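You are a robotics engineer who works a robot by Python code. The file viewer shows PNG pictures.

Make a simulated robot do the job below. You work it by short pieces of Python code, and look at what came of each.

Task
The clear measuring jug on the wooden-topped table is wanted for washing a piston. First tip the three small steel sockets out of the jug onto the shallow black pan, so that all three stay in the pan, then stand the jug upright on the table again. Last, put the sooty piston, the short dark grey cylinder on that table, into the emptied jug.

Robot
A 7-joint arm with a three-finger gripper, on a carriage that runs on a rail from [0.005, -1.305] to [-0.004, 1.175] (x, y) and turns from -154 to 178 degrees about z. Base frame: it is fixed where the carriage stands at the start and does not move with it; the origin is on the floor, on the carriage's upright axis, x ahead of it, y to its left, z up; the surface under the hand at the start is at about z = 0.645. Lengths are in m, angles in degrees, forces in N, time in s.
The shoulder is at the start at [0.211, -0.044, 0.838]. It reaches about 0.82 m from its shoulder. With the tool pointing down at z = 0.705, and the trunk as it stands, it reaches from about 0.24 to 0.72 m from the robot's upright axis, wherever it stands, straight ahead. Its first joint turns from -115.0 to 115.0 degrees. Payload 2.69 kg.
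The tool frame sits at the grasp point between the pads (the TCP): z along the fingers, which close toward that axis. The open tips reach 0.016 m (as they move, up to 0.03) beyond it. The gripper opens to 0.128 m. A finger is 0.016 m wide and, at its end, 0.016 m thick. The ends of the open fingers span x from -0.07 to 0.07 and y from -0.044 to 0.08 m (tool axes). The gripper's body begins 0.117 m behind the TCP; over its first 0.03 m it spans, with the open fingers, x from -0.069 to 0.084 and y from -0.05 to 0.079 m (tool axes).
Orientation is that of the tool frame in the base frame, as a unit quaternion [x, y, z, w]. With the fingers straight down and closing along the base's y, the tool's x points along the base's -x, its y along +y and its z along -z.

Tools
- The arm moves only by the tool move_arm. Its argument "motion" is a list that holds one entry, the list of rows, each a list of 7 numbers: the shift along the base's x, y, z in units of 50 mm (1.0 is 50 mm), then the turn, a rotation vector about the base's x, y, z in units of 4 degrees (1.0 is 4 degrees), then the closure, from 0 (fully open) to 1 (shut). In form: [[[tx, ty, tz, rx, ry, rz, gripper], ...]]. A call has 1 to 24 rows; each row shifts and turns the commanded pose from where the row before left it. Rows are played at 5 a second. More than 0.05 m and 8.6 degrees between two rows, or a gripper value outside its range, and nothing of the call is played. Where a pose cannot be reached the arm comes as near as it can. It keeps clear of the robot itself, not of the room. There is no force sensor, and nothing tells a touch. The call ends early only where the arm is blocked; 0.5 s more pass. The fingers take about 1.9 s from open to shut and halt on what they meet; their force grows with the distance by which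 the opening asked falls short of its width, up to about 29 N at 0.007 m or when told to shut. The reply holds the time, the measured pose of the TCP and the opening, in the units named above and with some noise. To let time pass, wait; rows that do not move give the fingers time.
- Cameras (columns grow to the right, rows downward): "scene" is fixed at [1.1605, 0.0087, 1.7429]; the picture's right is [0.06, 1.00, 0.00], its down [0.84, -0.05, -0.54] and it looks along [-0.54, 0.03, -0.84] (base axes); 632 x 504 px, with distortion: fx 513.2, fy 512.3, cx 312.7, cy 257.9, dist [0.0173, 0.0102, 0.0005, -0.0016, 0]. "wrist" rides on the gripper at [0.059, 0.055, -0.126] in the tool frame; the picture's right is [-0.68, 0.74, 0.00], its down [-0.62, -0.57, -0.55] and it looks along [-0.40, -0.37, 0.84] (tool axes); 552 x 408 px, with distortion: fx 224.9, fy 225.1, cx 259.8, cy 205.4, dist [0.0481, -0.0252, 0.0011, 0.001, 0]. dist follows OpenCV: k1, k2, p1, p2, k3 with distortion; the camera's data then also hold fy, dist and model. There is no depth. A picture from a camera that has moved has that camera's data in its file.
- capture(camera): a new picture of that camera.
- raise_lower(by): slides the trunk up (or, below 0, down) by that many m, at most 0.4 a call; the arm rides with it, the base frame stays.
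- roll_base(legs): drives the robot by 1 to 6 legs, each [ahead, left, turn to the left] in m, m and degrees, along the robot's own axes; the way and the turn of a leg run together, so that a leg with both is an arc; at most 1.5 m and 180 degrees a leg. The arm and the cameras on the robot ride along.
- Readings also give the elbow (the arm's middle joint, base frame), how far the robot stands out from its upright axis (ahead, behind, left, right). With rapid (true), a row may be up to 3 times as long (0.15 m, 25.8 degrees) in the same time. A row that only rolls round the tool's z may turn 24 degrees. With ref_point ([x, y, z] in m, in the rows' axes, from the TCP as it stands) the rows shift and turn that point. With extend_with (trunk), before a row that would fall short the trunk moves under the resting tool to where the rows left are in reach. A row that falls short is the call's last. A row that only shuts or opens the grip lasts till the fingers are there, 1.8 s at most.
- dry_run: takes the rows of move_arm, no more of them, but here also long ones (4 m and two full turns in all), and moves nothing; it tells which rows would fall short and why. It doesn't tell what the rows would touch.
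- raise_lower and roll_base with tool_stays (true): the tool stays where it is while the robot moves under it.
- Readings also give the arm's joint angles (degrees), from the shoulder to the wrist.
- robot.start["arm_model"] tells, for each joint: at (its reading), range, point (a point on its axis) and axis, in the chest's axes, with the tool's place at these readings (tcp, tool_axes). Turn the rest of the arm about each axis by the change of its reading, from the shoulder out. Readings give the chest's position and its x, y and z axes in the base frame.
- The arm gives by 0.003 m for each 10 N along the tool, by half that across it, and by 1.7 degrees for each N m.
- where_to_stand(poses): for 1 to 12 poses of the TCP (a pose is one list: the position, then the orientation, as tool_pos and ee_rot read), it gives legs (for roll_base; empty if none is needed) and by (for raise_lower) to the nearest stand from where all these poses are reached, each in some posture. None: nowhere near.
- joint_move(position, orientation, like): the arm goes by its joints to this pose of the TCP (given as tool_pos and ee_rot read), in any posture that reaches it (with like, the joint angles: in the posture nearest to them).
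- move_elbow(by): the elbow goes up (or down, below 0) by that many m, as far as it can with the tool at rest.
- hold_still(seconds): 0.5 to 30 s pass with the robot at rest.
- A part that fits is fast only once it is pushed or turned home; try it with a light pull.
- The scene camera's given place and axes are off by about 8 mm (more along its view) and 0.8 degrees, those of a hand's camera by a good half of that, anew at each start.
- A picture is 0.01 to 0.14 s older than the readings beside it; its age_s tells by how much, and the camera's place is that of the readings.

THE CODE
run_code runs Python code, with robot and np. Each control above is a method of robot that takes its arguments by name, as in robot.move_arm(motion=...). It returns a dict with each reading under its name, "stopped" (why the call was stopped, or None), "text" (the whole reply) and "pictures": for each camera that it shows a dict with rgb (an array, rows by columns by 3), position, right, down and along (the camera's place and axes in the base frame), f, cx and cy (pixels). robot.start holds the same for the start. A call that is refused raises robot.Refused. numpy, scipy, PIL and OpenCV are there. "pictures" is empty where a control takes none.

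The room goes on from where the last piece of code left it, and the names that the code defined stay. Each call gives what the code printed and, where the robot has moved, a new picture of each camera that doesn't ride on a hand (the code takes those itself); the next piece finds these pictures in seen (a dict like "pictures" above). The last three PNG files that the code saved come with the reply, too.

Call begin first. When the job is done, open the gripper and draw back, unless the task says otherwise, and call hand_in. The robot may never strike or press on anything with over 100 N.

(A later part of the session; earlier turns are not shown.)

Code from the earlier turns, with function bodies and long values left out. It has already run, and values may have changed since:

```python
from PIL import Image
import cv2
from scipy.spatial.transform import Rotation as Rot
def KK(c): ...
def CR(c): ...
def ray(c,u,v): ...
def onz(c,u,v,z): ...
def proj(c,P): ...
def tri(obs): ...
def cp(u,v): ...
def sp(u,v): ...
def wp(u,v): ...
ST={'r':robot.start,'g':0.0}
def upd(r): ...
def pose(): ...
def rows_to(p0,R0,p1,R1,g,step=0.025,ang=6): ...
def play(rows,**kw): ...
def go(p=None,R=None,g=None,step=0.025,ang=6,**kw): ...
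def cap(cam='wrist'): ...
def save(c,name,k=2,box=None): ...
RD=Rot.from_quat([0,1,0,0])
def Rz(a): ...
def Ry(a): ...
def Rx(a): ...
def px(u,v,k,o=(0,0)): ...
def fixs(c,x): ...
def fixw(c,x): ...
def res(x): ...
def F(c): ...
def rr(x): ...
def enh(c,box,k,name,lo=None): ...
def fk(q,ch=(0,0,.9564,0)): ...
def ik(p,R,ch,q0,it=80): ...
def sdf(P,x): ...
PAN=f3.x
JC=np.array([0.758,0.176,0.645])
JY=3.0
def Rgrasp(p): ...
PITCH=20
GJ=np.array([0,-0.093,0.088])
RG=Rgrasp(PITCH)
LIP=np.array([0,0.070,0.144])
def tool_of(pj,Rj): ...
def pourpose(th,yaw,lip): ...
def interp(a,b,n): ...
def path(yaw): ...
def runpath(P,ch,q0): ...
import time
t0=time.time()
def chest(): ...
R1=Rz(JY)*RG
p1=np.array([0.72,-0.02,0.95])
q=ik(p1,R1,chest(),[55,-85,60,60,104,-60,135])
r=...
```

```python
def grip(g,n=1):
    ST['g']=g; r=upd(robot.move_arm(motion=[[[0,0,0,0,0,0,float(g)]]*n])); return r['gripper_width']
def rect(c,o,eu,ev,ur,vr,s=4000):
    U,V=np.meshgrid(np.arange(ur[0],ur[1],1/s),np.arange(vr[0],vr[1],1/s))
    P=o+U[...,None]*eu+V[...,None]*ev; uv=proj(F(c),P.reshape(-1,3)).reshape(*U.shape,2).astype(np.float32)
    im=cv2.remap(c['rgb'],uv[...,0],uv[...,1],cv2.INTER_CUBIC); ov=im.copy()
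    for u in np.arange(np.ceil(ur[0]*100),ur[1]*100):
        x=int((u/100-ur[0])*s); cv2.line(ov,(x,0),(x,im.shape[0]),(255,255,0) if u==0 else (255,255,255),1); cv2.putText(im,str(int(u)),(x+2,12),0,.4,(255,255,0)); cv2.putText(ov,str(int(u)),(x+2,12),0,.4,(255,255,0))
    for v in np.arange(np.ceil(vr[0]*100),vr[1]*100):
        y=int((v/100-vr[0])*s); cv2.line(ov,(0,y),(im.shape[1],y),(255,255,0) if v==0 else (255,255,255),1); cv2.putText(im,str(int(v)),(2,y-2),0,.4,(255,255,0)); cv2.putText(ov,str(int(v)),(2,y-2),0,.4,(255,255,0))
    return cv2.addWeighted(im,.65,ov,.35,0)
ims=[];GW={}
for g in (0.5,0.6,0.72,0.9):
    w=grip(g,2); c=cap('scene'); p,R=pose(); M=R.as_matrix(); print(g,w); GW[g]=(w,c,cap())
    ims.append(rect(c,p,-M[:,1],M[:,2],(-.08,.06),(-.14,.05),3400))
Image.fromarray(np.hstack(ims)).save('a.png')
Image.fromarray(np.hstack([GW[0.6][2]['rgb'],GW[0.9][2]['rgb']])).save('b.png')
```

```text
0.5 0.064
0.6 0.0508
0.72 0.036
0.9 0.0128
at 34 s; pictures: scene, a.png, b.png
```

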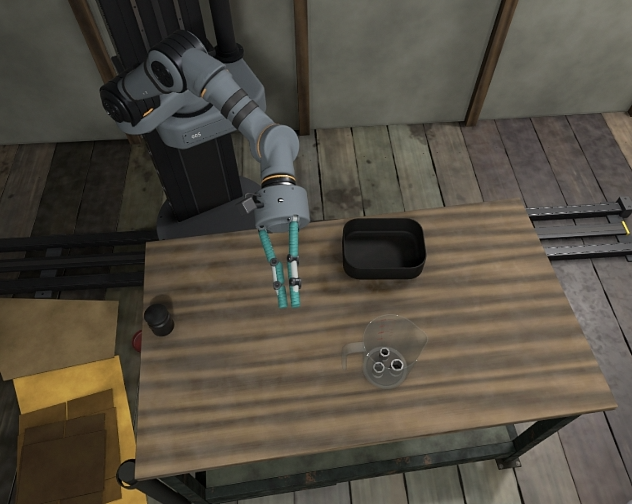

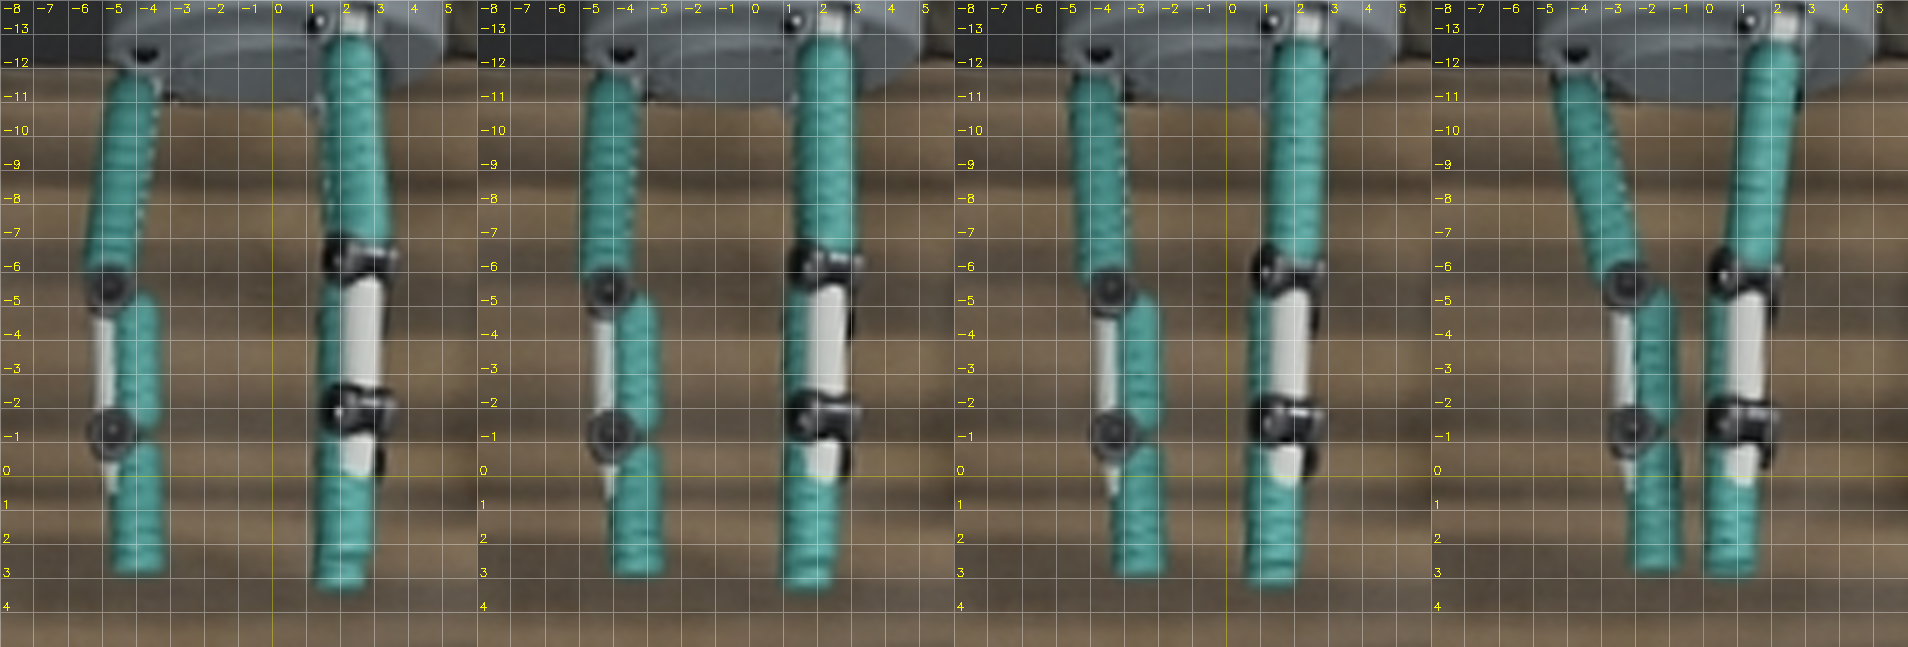

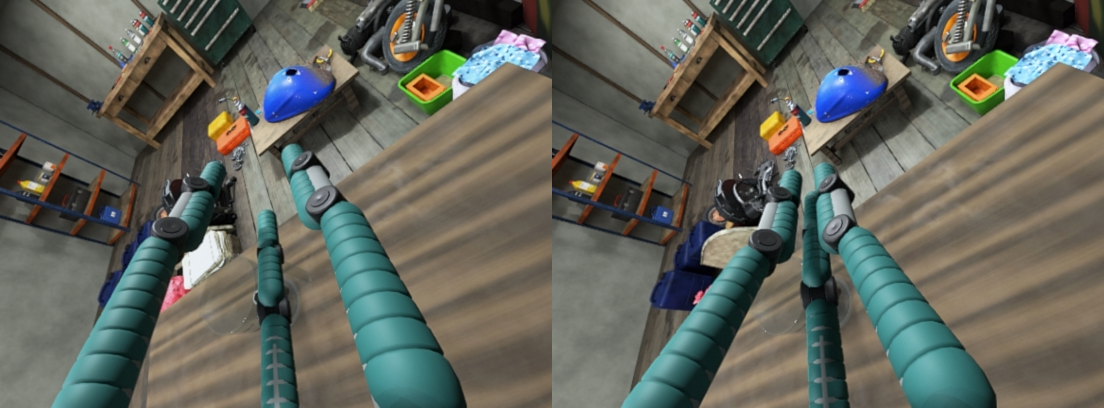

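```python
r=upd(robot.raise_lower(by=-0.04))
print(grip(0.70,2))
HC=JC+Rz(JY).apply([0,-0.097,0.083]); print('handle',HC)
M=R1.as_matrix(); PG=HC-0.0055*M[:,1]-0.008*M[:,2]; print(PG)
pre=PG-0.08*M[:,2]
go(pre+[0,0,0.06],R1); go(pre,R1,step=0.015)
W7=cap(); S7=cap('scene')
def jugmodel(pj,Rj):
    a=np.radians(np.arange(0,361,6)); L=[]
    L.append(np.c_[.0495*np.cos(a),.0495*np.sin(a),0*a+.003])
    rr_=.0587+.0116*np.exp(-((a-np.pi/2)/.38)**2); L.append(np.c_[rr_*np.cos(a),rr_*np.sin(a),0*a+.146])
    for sx in(-.01,.01):
        L.append(np.array([[sx,-.058,.135],[sx,-.085,.133],[sx,-.095,.124],[sx,-.097,.11],[sx,-.097,.027]]))
    return [pj+Rj.apply(l) for l in L]
def over(c,lines,box,k,name,lo=None,raw=True):
    a=c['rgb'][box[1]:box[3],box[0]:box[2]].astype(np.float32)
    a=cv2.resize(a,None,fx=k,fy=k,interpolation=cv2.INTER_CUBIC)
    l,h=np.percentile(a,[1,99]) if lo is None else lo
    a=(np.clip((a-l)/(h-l),0,1)*255).astype(np.uint8); b=a.copy()
    for L in lines:
        uv=(proj(F(c),L)-box[:2]+.5)*k-.5; cv2.polylines(b,[np.round(uv).astype(np.int32)],False,(255,0,255),1,cv2.LINE_AA)
    Image.fromarray(np.hstack([a,b]) if raw else b).save(name)
over(W7,jugmodel(JC,Rz(JY)),(110,70,370,330),4,'a.png')
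over(S7,jugmodel(JC,Rz(JY)),(315,285,435,395),7,'b.png')
```

```text
0.0378
handle [0.7631 0.0791 0.728 ]
[0.7553 0.0842 0.7307]
at [0.6794 0.0802 0.8187] err [-0.0008 -0.0001  0.0006] 0.47 w 0.0378 q [52.9, -89.3, 57.0, 71.2, 104.3, -62.8, 140.1]
at [0.6808 0.0797 0.7576] err [ 0.0006 -0.0006 -0.0005] 0.28 w 0.0378 q [53.6, -89.7, 65.2, 68.9, 100.0, -62.7, 147.9]
at 39 s; pictures: scene, b.png
```

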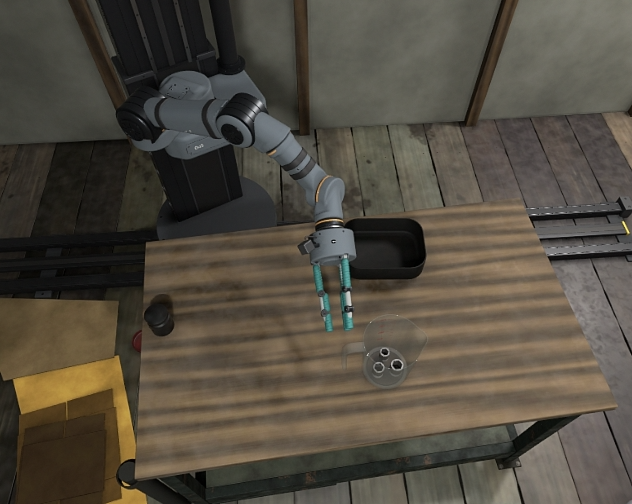

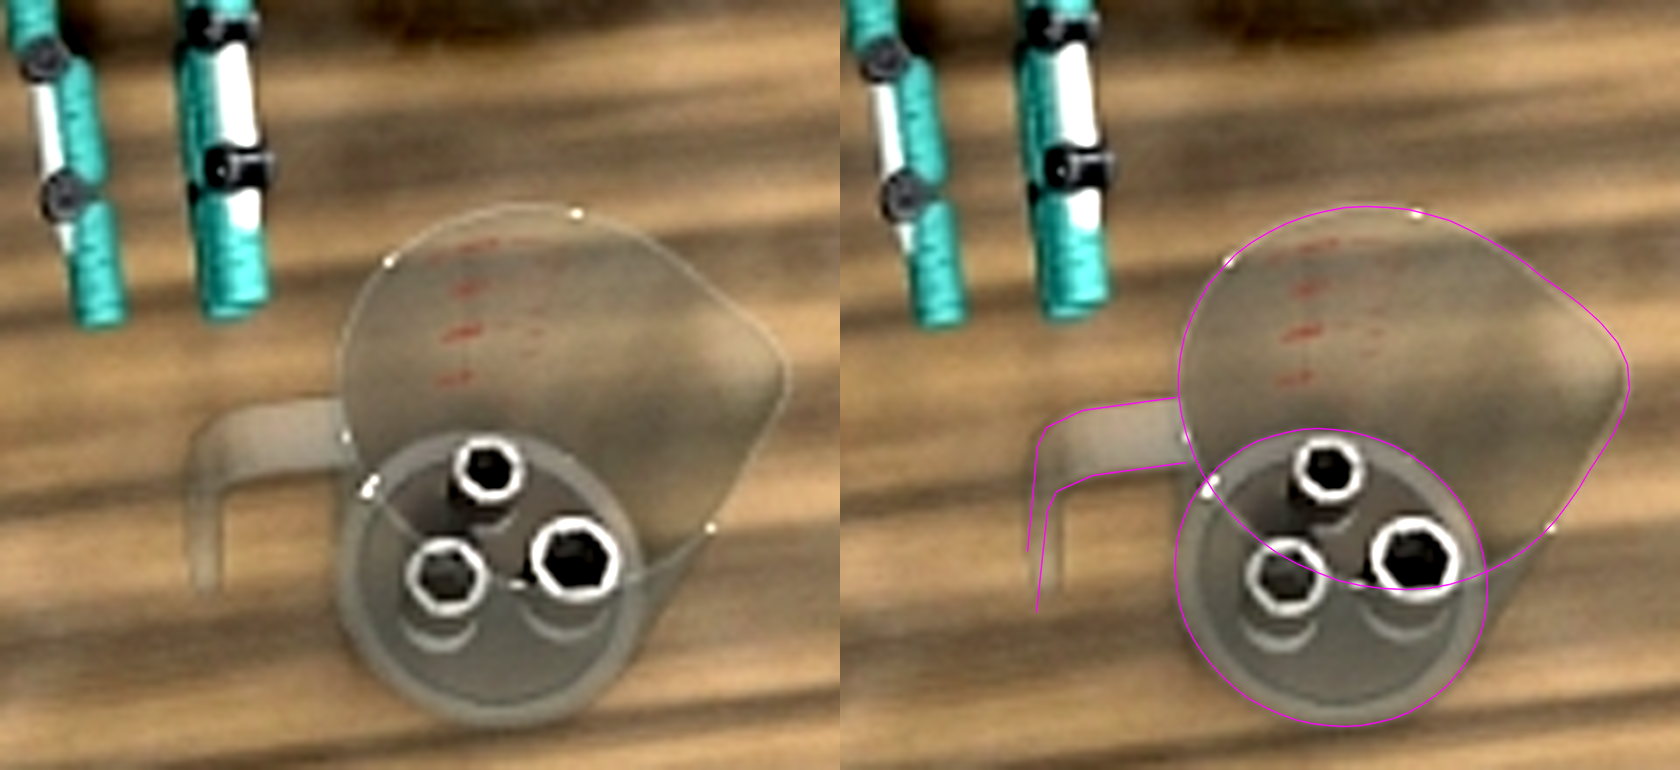

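View /workdir/runs/start0/a.png

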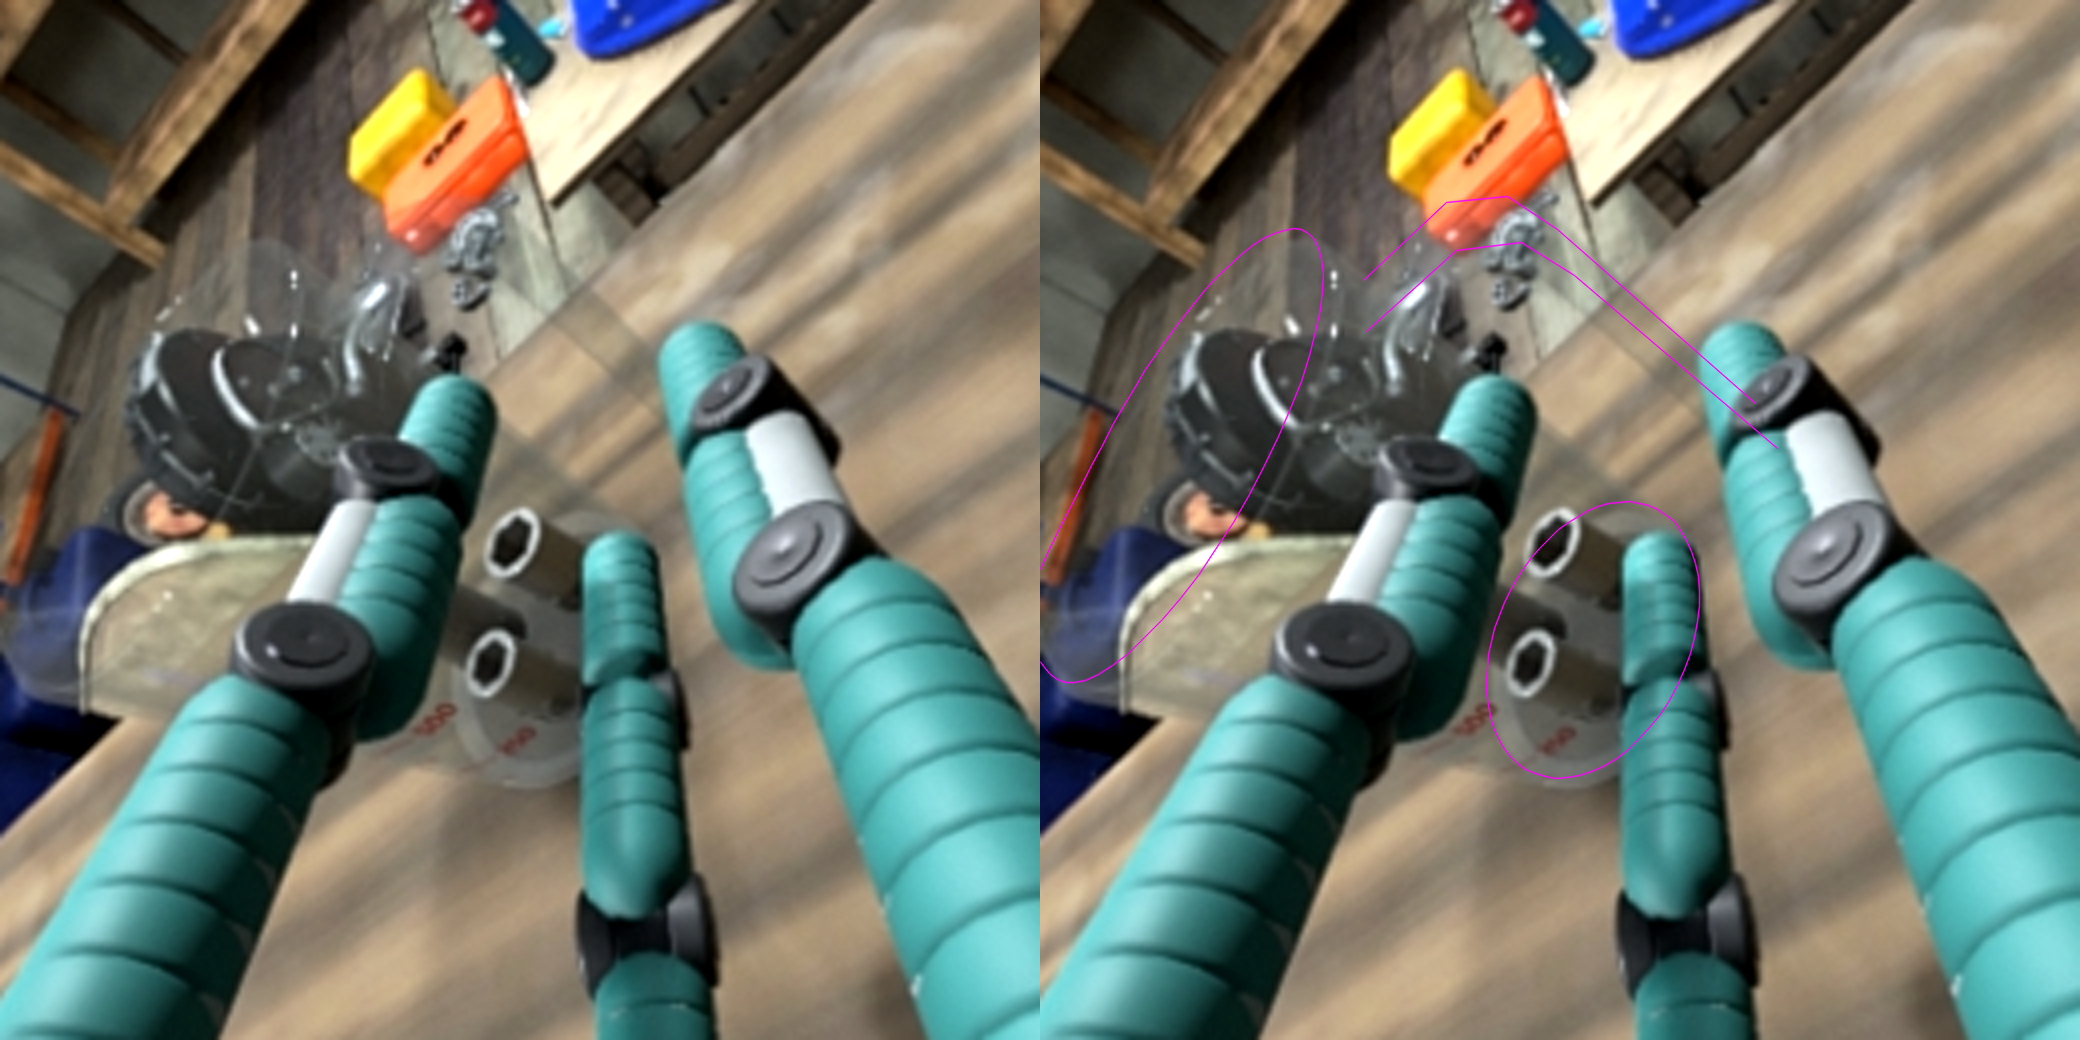

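```python
print(grip(0.73,2))
HC=JC+Rz(JY).apply([0,-0.0945,0.083]); PG=HC-0.006*M[:,1]-0.008*M[:,2]; print(PG)
go(PG-0.05*M[:,2],R1,step=0.01); go(PG-0.025*M[:,2],R1,step=0.006)
W8=cap(); S8=cap('scene')
over(W8,jugmodel(JC,Rz(JY)),(60,30,370,330),3,'a1.png')
over(S8,jugmodel(JC,Rz(JY)),(315,285,435,395),7,'b1.png')
```

```text
0.0349
[0.7551 0.0872 0.7307]
at [0.7092 0.0858 0.7482] err [0.001  0.001  0.0004] 0.41 w 0.0349 q [49.1, -82.5, 68.3, 64.2, 98.9, -60.4, 144.6]
at [0.7305 0.0856 0.7389] err [-0.0012 -0.0004 -0.0004] 0.31 w 0.0349 q [46.9, -77.9, 70.9, 60.7, 96.9, -58.0, 143.6]
at 42 s; pictures: scene, a1.png, b1.png
```

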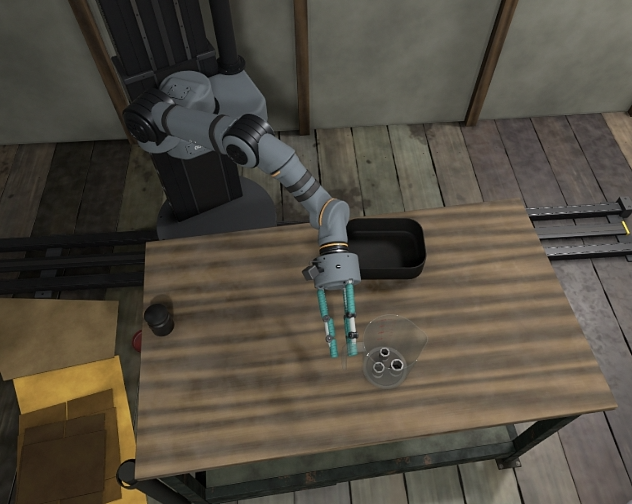

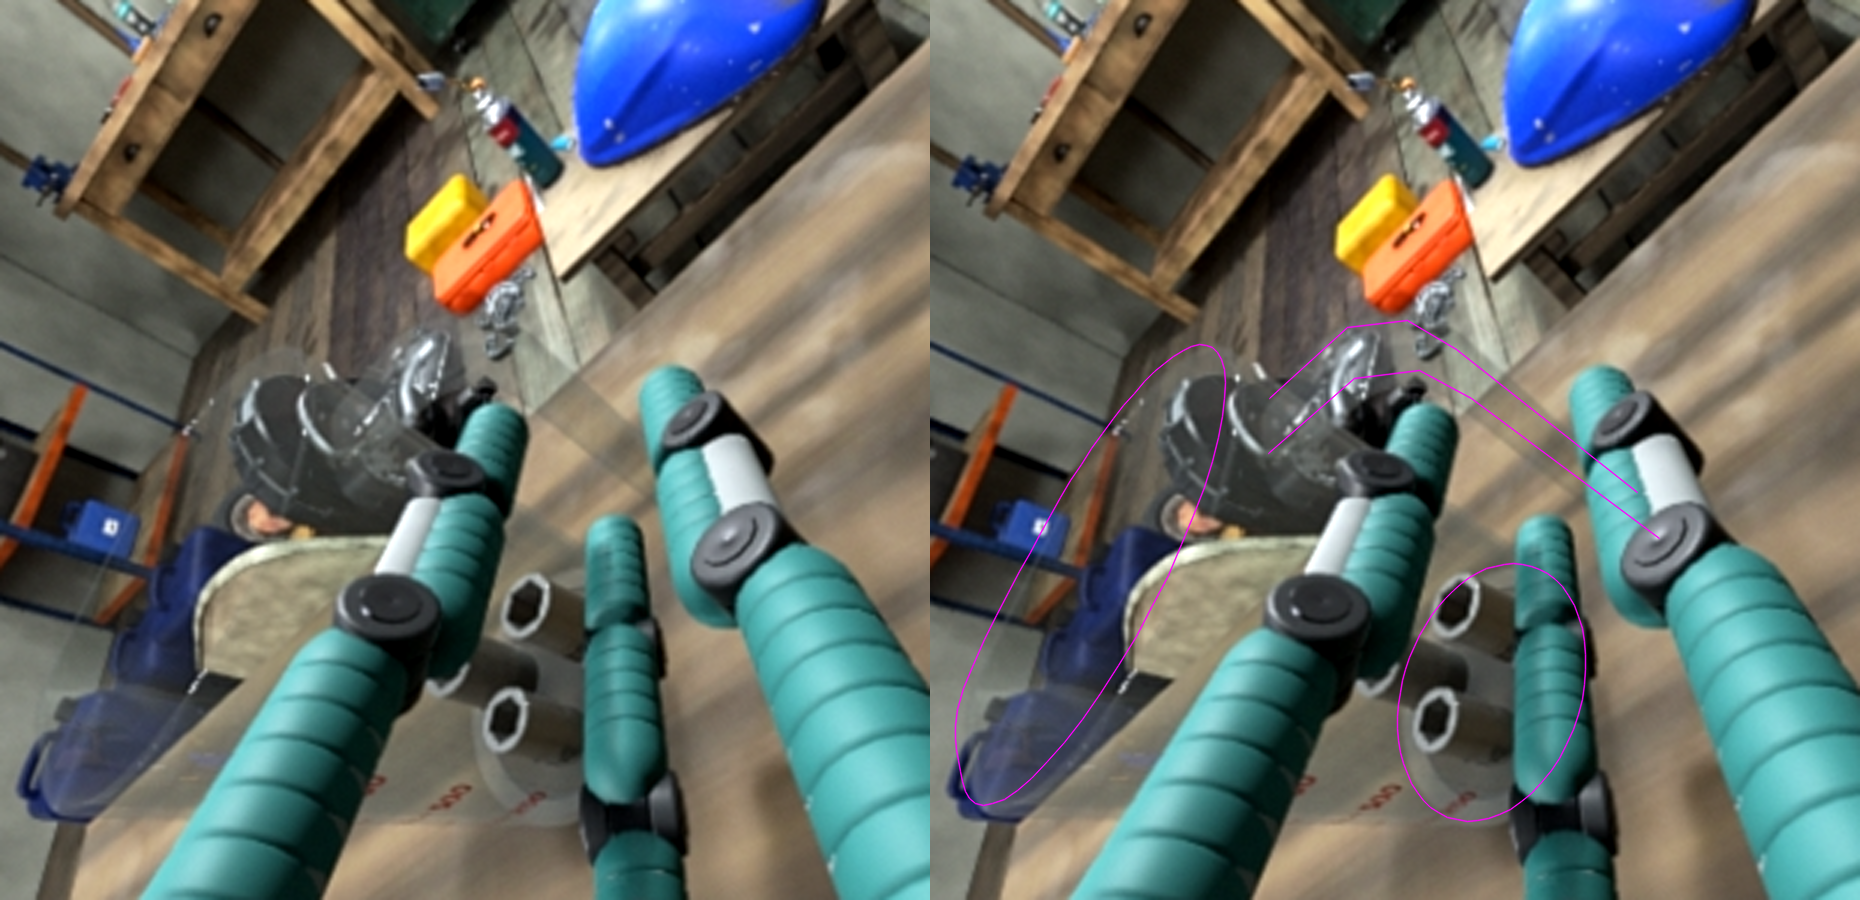

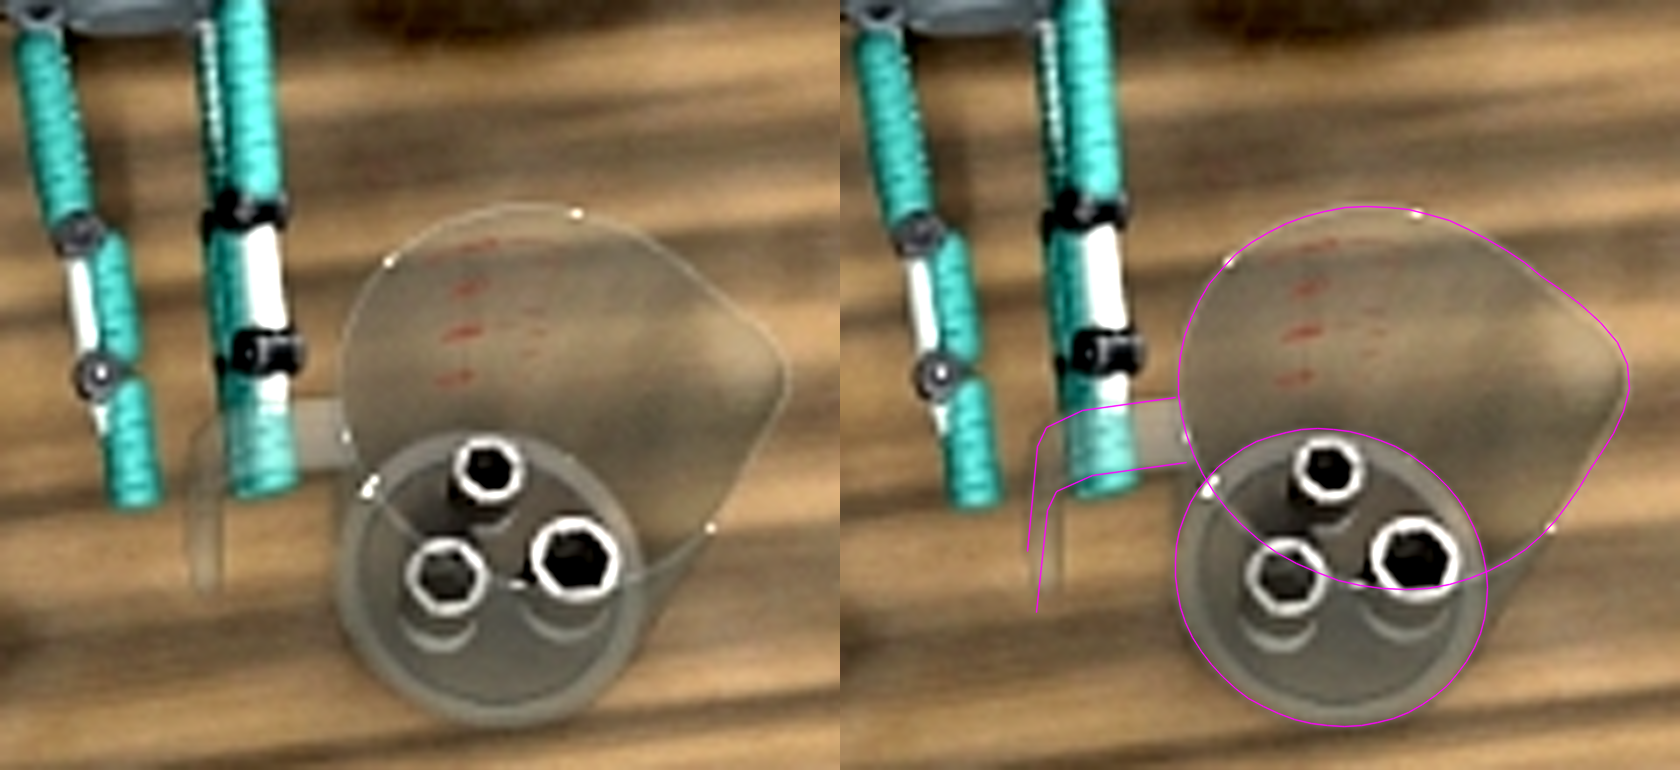

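```python
R2=Rz(JY)*Rx(2.0)*RG
go(PG+[0,0.001,0],R2,step=0.005)
S9=cap('scene')
for g in (0.8,0.86,0.92,1.0): print(g,grip(g,2))
W10=cap(); S10=cap('scene'); print(ST['r']['text'])
over(W10,jugmodel(JC,Rz(JY)),(20,70,370,380),3,'a2.png')
over(S10,jugmodel(JC,Rz(JY)),(315,285,435,395),7,'b2.png')
```

```text
at [0.7564 0.0886 0.7302] err [ 0.0013  0.0004 -0.0005] 0.31 w 0.0349 q [44.2, -72.5, 73.9, 56.1, 94.3, -54.6, 143.0]
0.8 0.0257
0.86 0.0179
0.92 0.0177
1.0 0.0177
t: 46.9
tool_pos: [0.7565, 0.0883, 0.7302]
ee_rot: [0.819, 0.013, 0.573, -0.03]
gripper_width: 0.0177
joint angles: [44.3, -72.6, 73.8, 56.1, 94.2, -54.4, 143.1]
elbow: [0.3743, -0.0905, 0.9515]
joints allow a turn about the tool's z of: [70.0, -350.0]
trunk travel left (down, up): [-0.519, 0.471]
robot x, y, heading: [0.0064, -0.2924, 25.2]
stands out: [0.883, 0.626, 1.574, 1.157]
chest position: [0.002, -0.2946, 0.9026]
chest axes: [[0.9048, 0.4258, 0.0], [-0.4258, 0.9048, 0.0001], [0.0, -0.0001, 1.0]]
at 47 s; pictures: scene, b2.png
```

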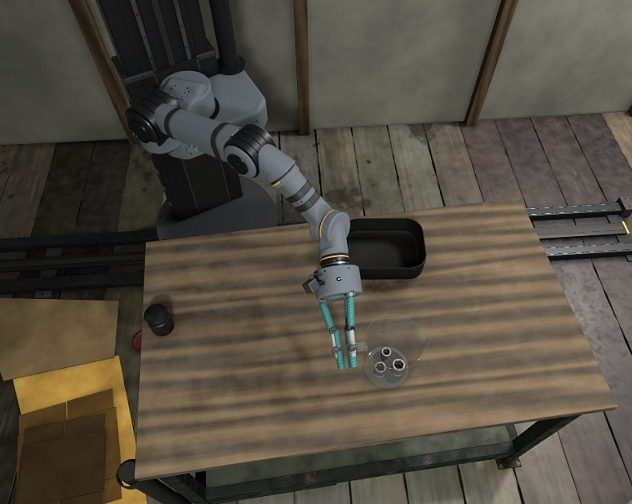

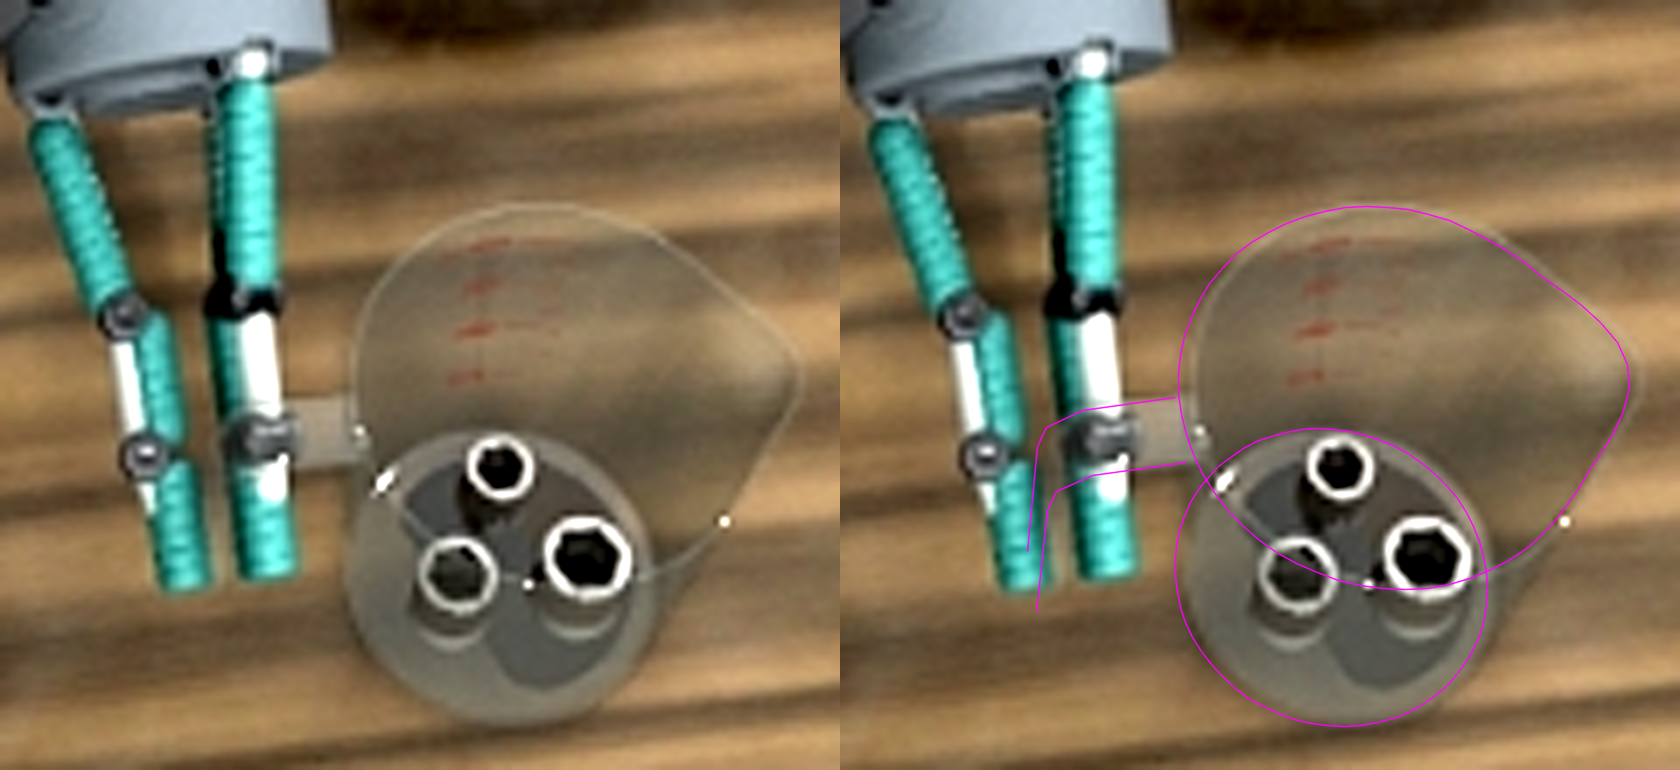

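```python
pG,RGm=pose(); JC1=JC+[0,0.004,0]
go(pG+[0,0,0.02],RGm,step=0.004)
W11=cap(); upd(robot.hold_still(seconds=2)); W12=cap(); S12=cap('scene'); print(ST['r']['gripper_width'])
Image.fromarray(np.hstack([cv2.resize(c['rgb'][100:400,30:360],None,fx=2,fy=2,interpolation=cv2.INTER_CUBIC) for c in (W10,W11,W12)])).save('a3.png')
over(S12,jugmodel(JC1+[0,0,.02],Rz(JY)),(315,285,435,395),7,'b3.png')
```

```text
at [0.7555 0.0863 0.7486] err [-0.001  -0.002  -0.0016] 0.26 w 0.0177 q [45.9, -74.3, 72.4, 55.2, 96.6, -54.2, 139.5]
0.0177
at 51 s; pictures: scene, a3.png, b3.png
```

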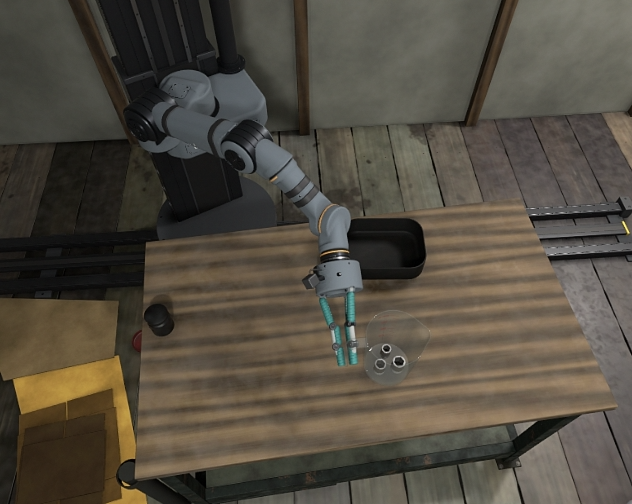

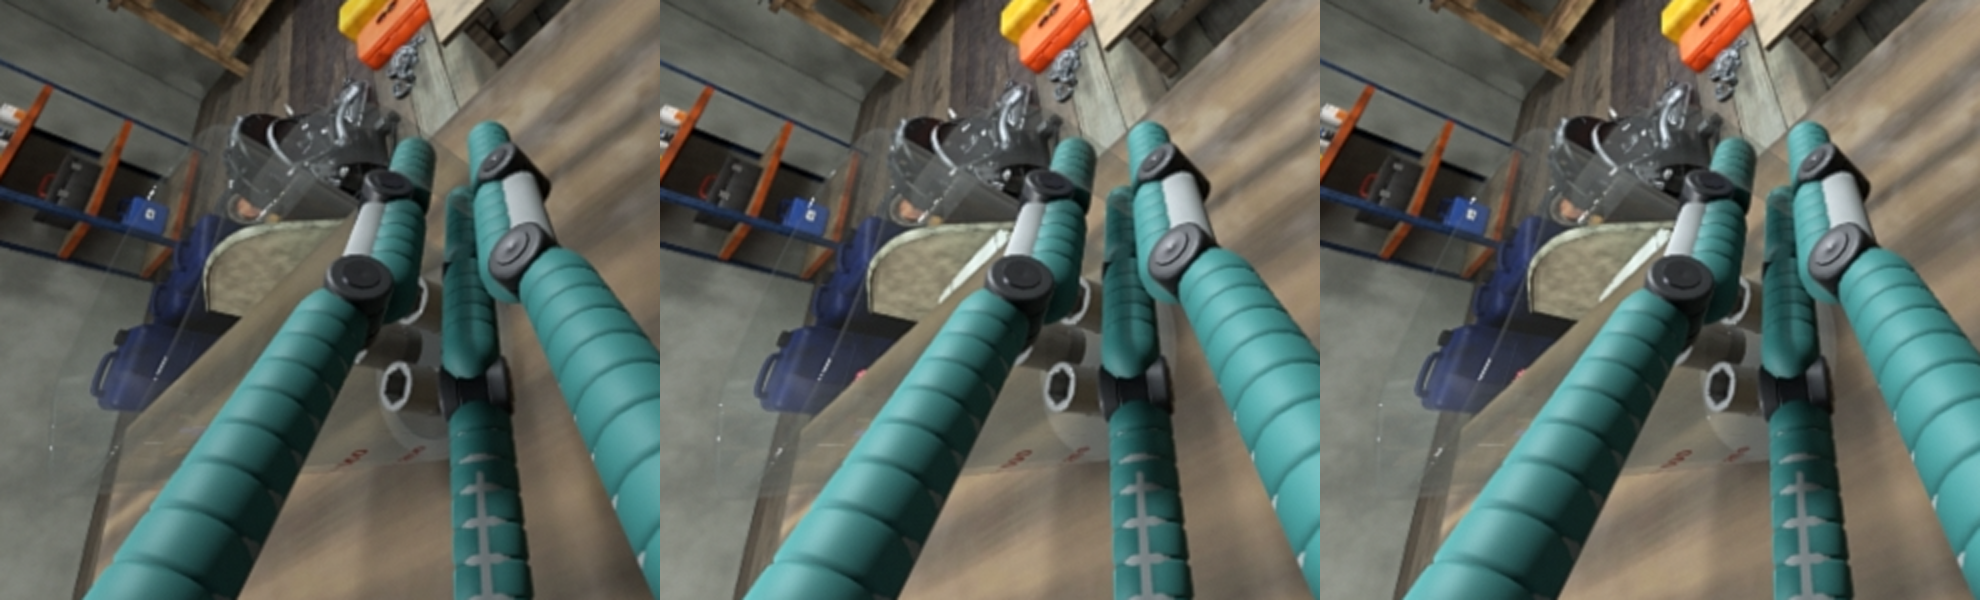

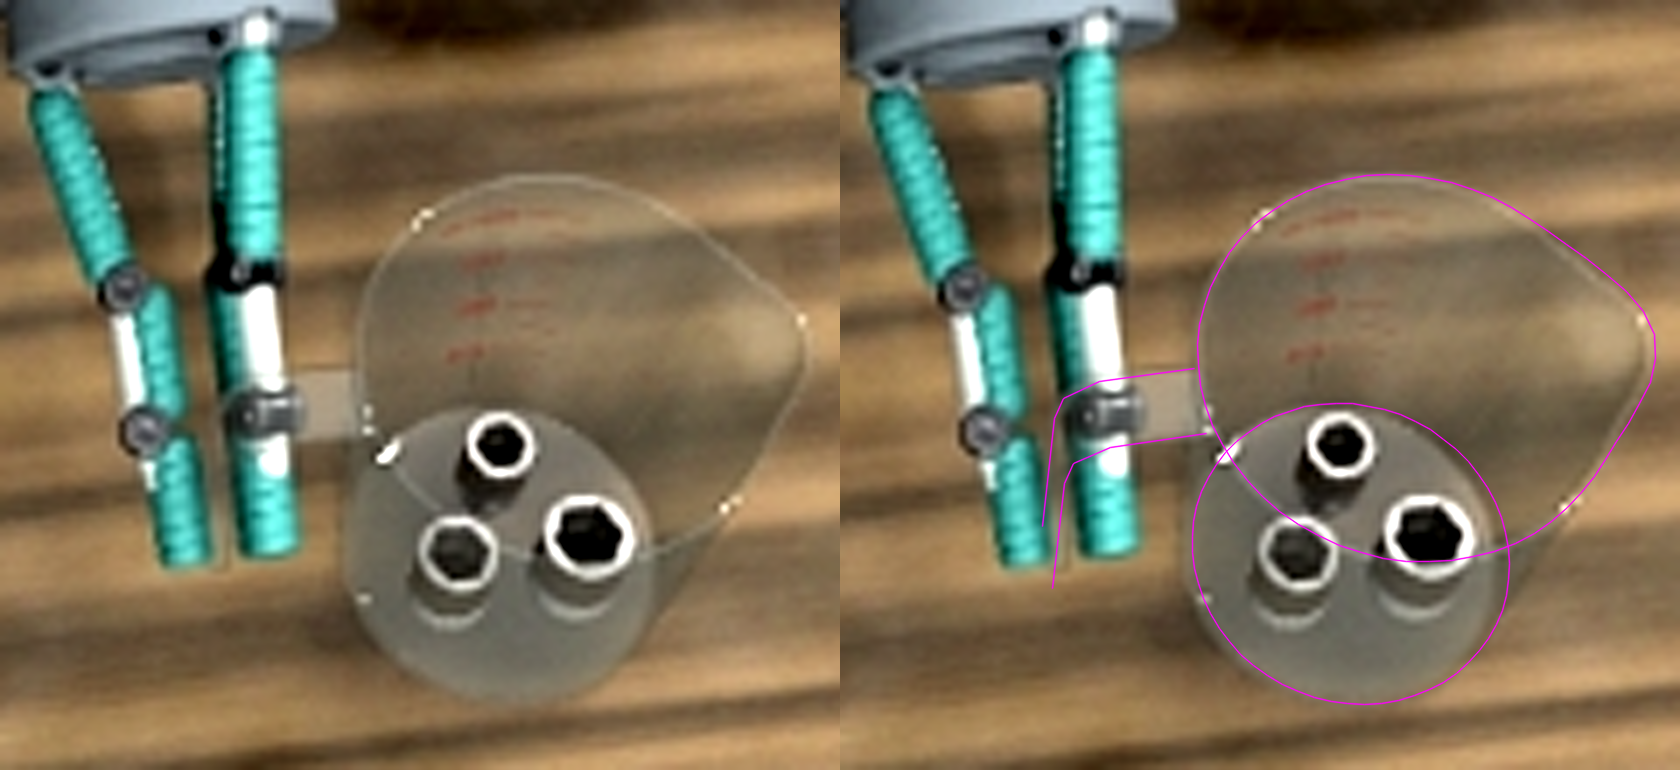

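```python
pJ=np.array([0.758,0.1795,0.645]); RJ=Rz(JY)
GJ=RJ.inv().apply(pG-pJ); RG=RJ.inv()*RGm
def jug_now():
    p,R=pose(); Rj=R*RG.inv(); return p-Rj.apply(GJ),Rj
a=np.radians(np.arange(0,360,6)); SURF=[]
for h in np.linspace(0,.146,30):
    r_=.0495+.0092*h/.146+.0116*np.exp(-((a-np.pi/2)/.38)**2)*np.clip((h-.09)/.056,0,1); SURF.append(np.c_[r_*np.cos(a),r_*np.sin(a),0*a+h])
SURF=np.vstack(SURF)
def clear(pj,Rj):
    P=pj+Rj.apply(SURF); d=sdf(P,PAN); dz=np.maximum(P[:,2]-PAN[6],0); return np.hypot(np.maximum(np.abs(d+.002)-.003,0),dz).min(),P[:,2].min()
YAW=25; LXY=[0.466,0.198]
def lipz(th):
    for z in np.arange(.692,.9,.002):
        if all(clear(*pourpose(th,YAW,LXY+[zz]))[0]>.013 and clear(*pourpose(th,YAW,LXY+[zz]))[1]>.688 for zz in (z,z+.01,z+.02)): return z
TH=np.arange(0,141,10); LZ=np.array([lipz(t) for t in TH]); print(dict(zip(TH.tolist(),np.round(LZ,3).tolist())))
def ptool(th,dz=0): return tool_of(*pourpose(th,YAW,LXY+[np.interp(th,TH,LZ)+dz]))
p0,R0=pose()
way=[(p0+[0,0,0.08],R0),ptool(20,0.02)]+[ptool(t) for t in (50,70,90,105,120,135)]
rows=[];a_=(p0,R0)
for b in way:
    rows+=rows_to(a_[0],a_[1],b[0],b[1],1.0,step=0.1,ang=15); a_=b
print(len(rows)); d=robot.dry_run(motion=[[list(map(float,x)) for x in rows]]); print(d['text'])
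for b in way: print(b[0])
```

```text
{0: 0.858, 10: 0.85, 20: 0.84, 30: 0.83, 40: 0.806, 50: 0.774, 60: 0.752, 70: 0.732, 80: 0.714, 90: 0.698, 100: 0.692, 110: 0.692, 120: 0.692, 130: 0.692, 140: 0.692}
14
every row is in reach
[0.7553 0.0866 0.8285]
[0.5328 0.04   0.8598]
[0.5231 0.0607 0.8595]
[0.5069 0.0954 0.8632]
[0.4852 0.1421 0.859 ]
[0.4667 0.1816 0.8627]
[0.4478 0.2222 0.8608]
[0.4298 0.2608 0.8474]
at 51 s; pictures: scene
```

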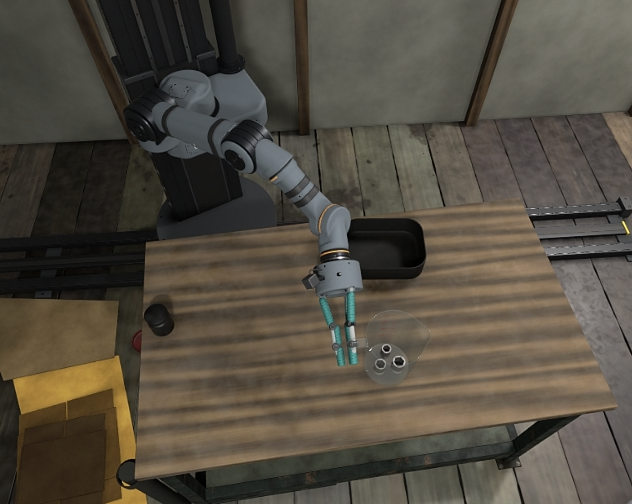

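```python
go(*way[0],step=0.012); go(*way[1],step=0.012,ang=2)
def tip(t0,t1,dth=2.0,dz=0):
    n=int(np.ceil(abs(t1-t0)/dth)); a_=pose(); rows=[]
    for t in np.linspace(t0,t1,n+1)[1:]:
        b=ptool(t,dz); rows+=rows_to(a_[0],a_[1],b[0],b[1],1.0,step=0.012,ang=dth+1.5); a_=b
    r=play(rows); p,R=pose(); print('tip',t1,'err',p-b[0],np.degrees((R*b[1].inv()).magnitude()),r['gripper_width'],r['joint angles'])
tip(20,50,2,0.01)
def panmodel():
    c,s=np.cos(PAN[2]),np.sin(PAN[2]); L=[]
    for k,(sx,sy) in enumerate(((1,1),(-1,1),(-1,-1),(1,-1))):
        for t in np.radians(np.linspace(90*k,90*k+90,8)): L.append([sx*(PAN[3]-PAN[5])+PAN[5]*np.cos(t),sy*(PAN[4]-PAN[5])+PAN[5]*np.sin(t)])
    L=np.array(L+L[:1]); return [np.c_[L@np.array([[c,s],[-s,c]])+PAN[:2],np.full(len(L),PAN[6])]]
cnt=[0]
def look(box=(300,170,450,310)):
    cnt[0]+=1; w=cap(); s=cap('scene')
    over(s,jugmodel(*jug_now())+panmodel(),box,6,f'ls{cnt[0]}.png'); save(w,f'lw{cnt[0]}.png',2); return w,s
_=look()
```

```text
at [0.7553 0.088  0.8286] err [0.     0.0014 0.0001] 0.48 w 0.0177 q [44.6, -72.9, 61.0, 60.0, 102.2, -53.2, 130.7]
at [0.5341 0.0393 0.8623] err [ 0.0013 -0.0007  0.0025] 0.3 w 0.0177 q [76.4, -120.8, 36.5, 105.7, 85.9, -60.4, 139.4]
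tip 50 err [ 0.0007 -0.0006 -0.0011] 0.4604984693720948 0.0177 [63.8, -117.2, 41.6, 100.2, 103.6, -78.0, 113.6]
at 60 s; pictures: scene, ls1.png, lw1.png
```

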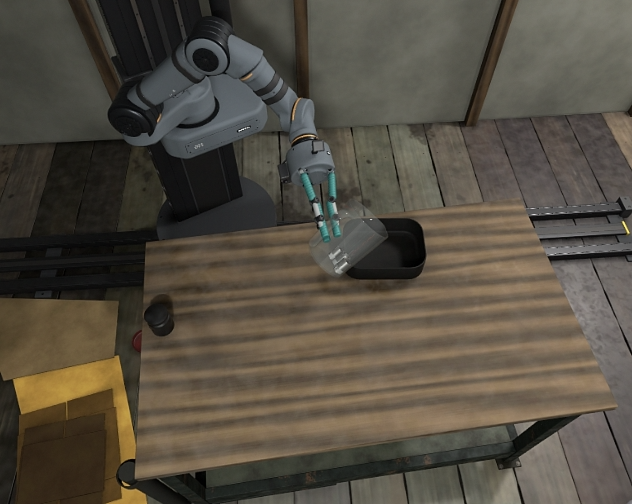

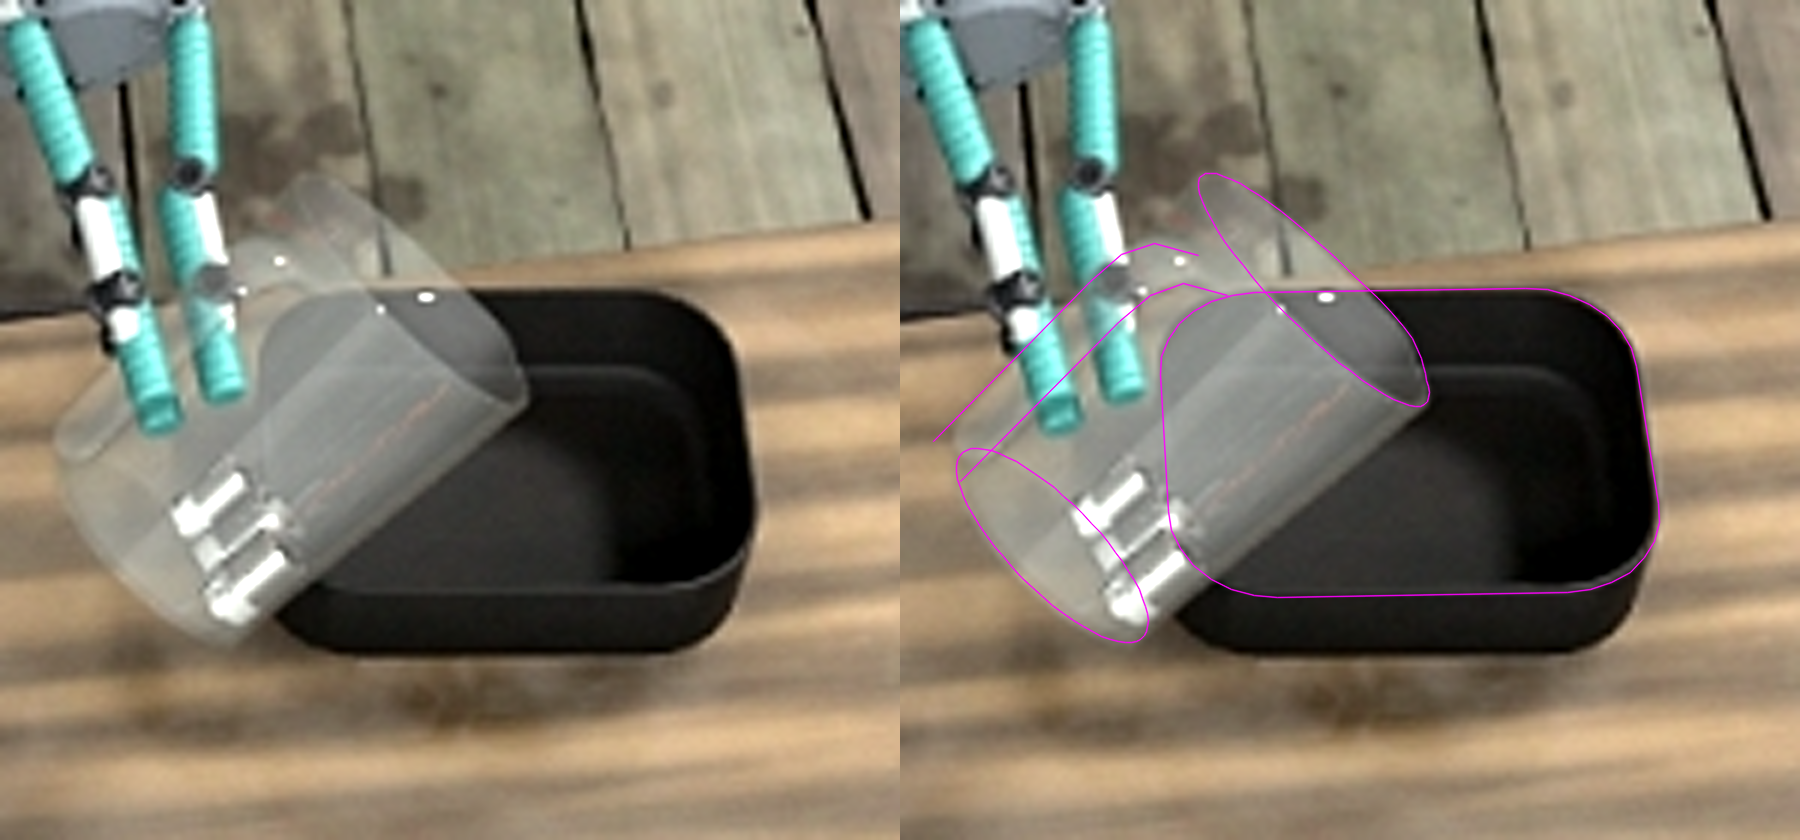

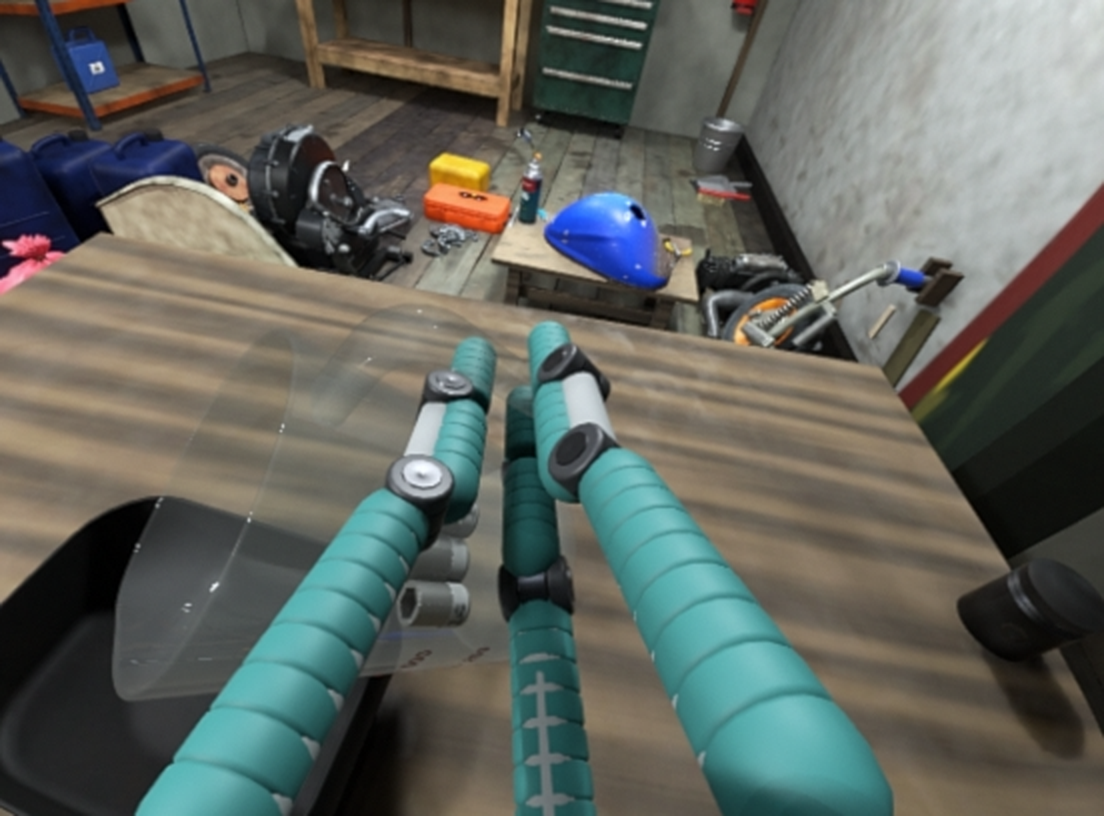

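```python
tip(50,80,2); tip(80,95,1.0)
_=look()
```

```text
tip 80 err [-0.0009  0.0007  0.0009] 0.46054910596469173 0.0177 [48.6, -110.9, 53.8, 88.3, 116.3, -98.7, 93.4]
tip 95 err [-0.0004  0.001   0.0005] 0.37284462787058703 0.0177 [38.9, -104.8, 59.5, 81.7, 120.7, -107.0, 82.3]
at 68 s; pictures: scene, ls2.png, lw2.png
```

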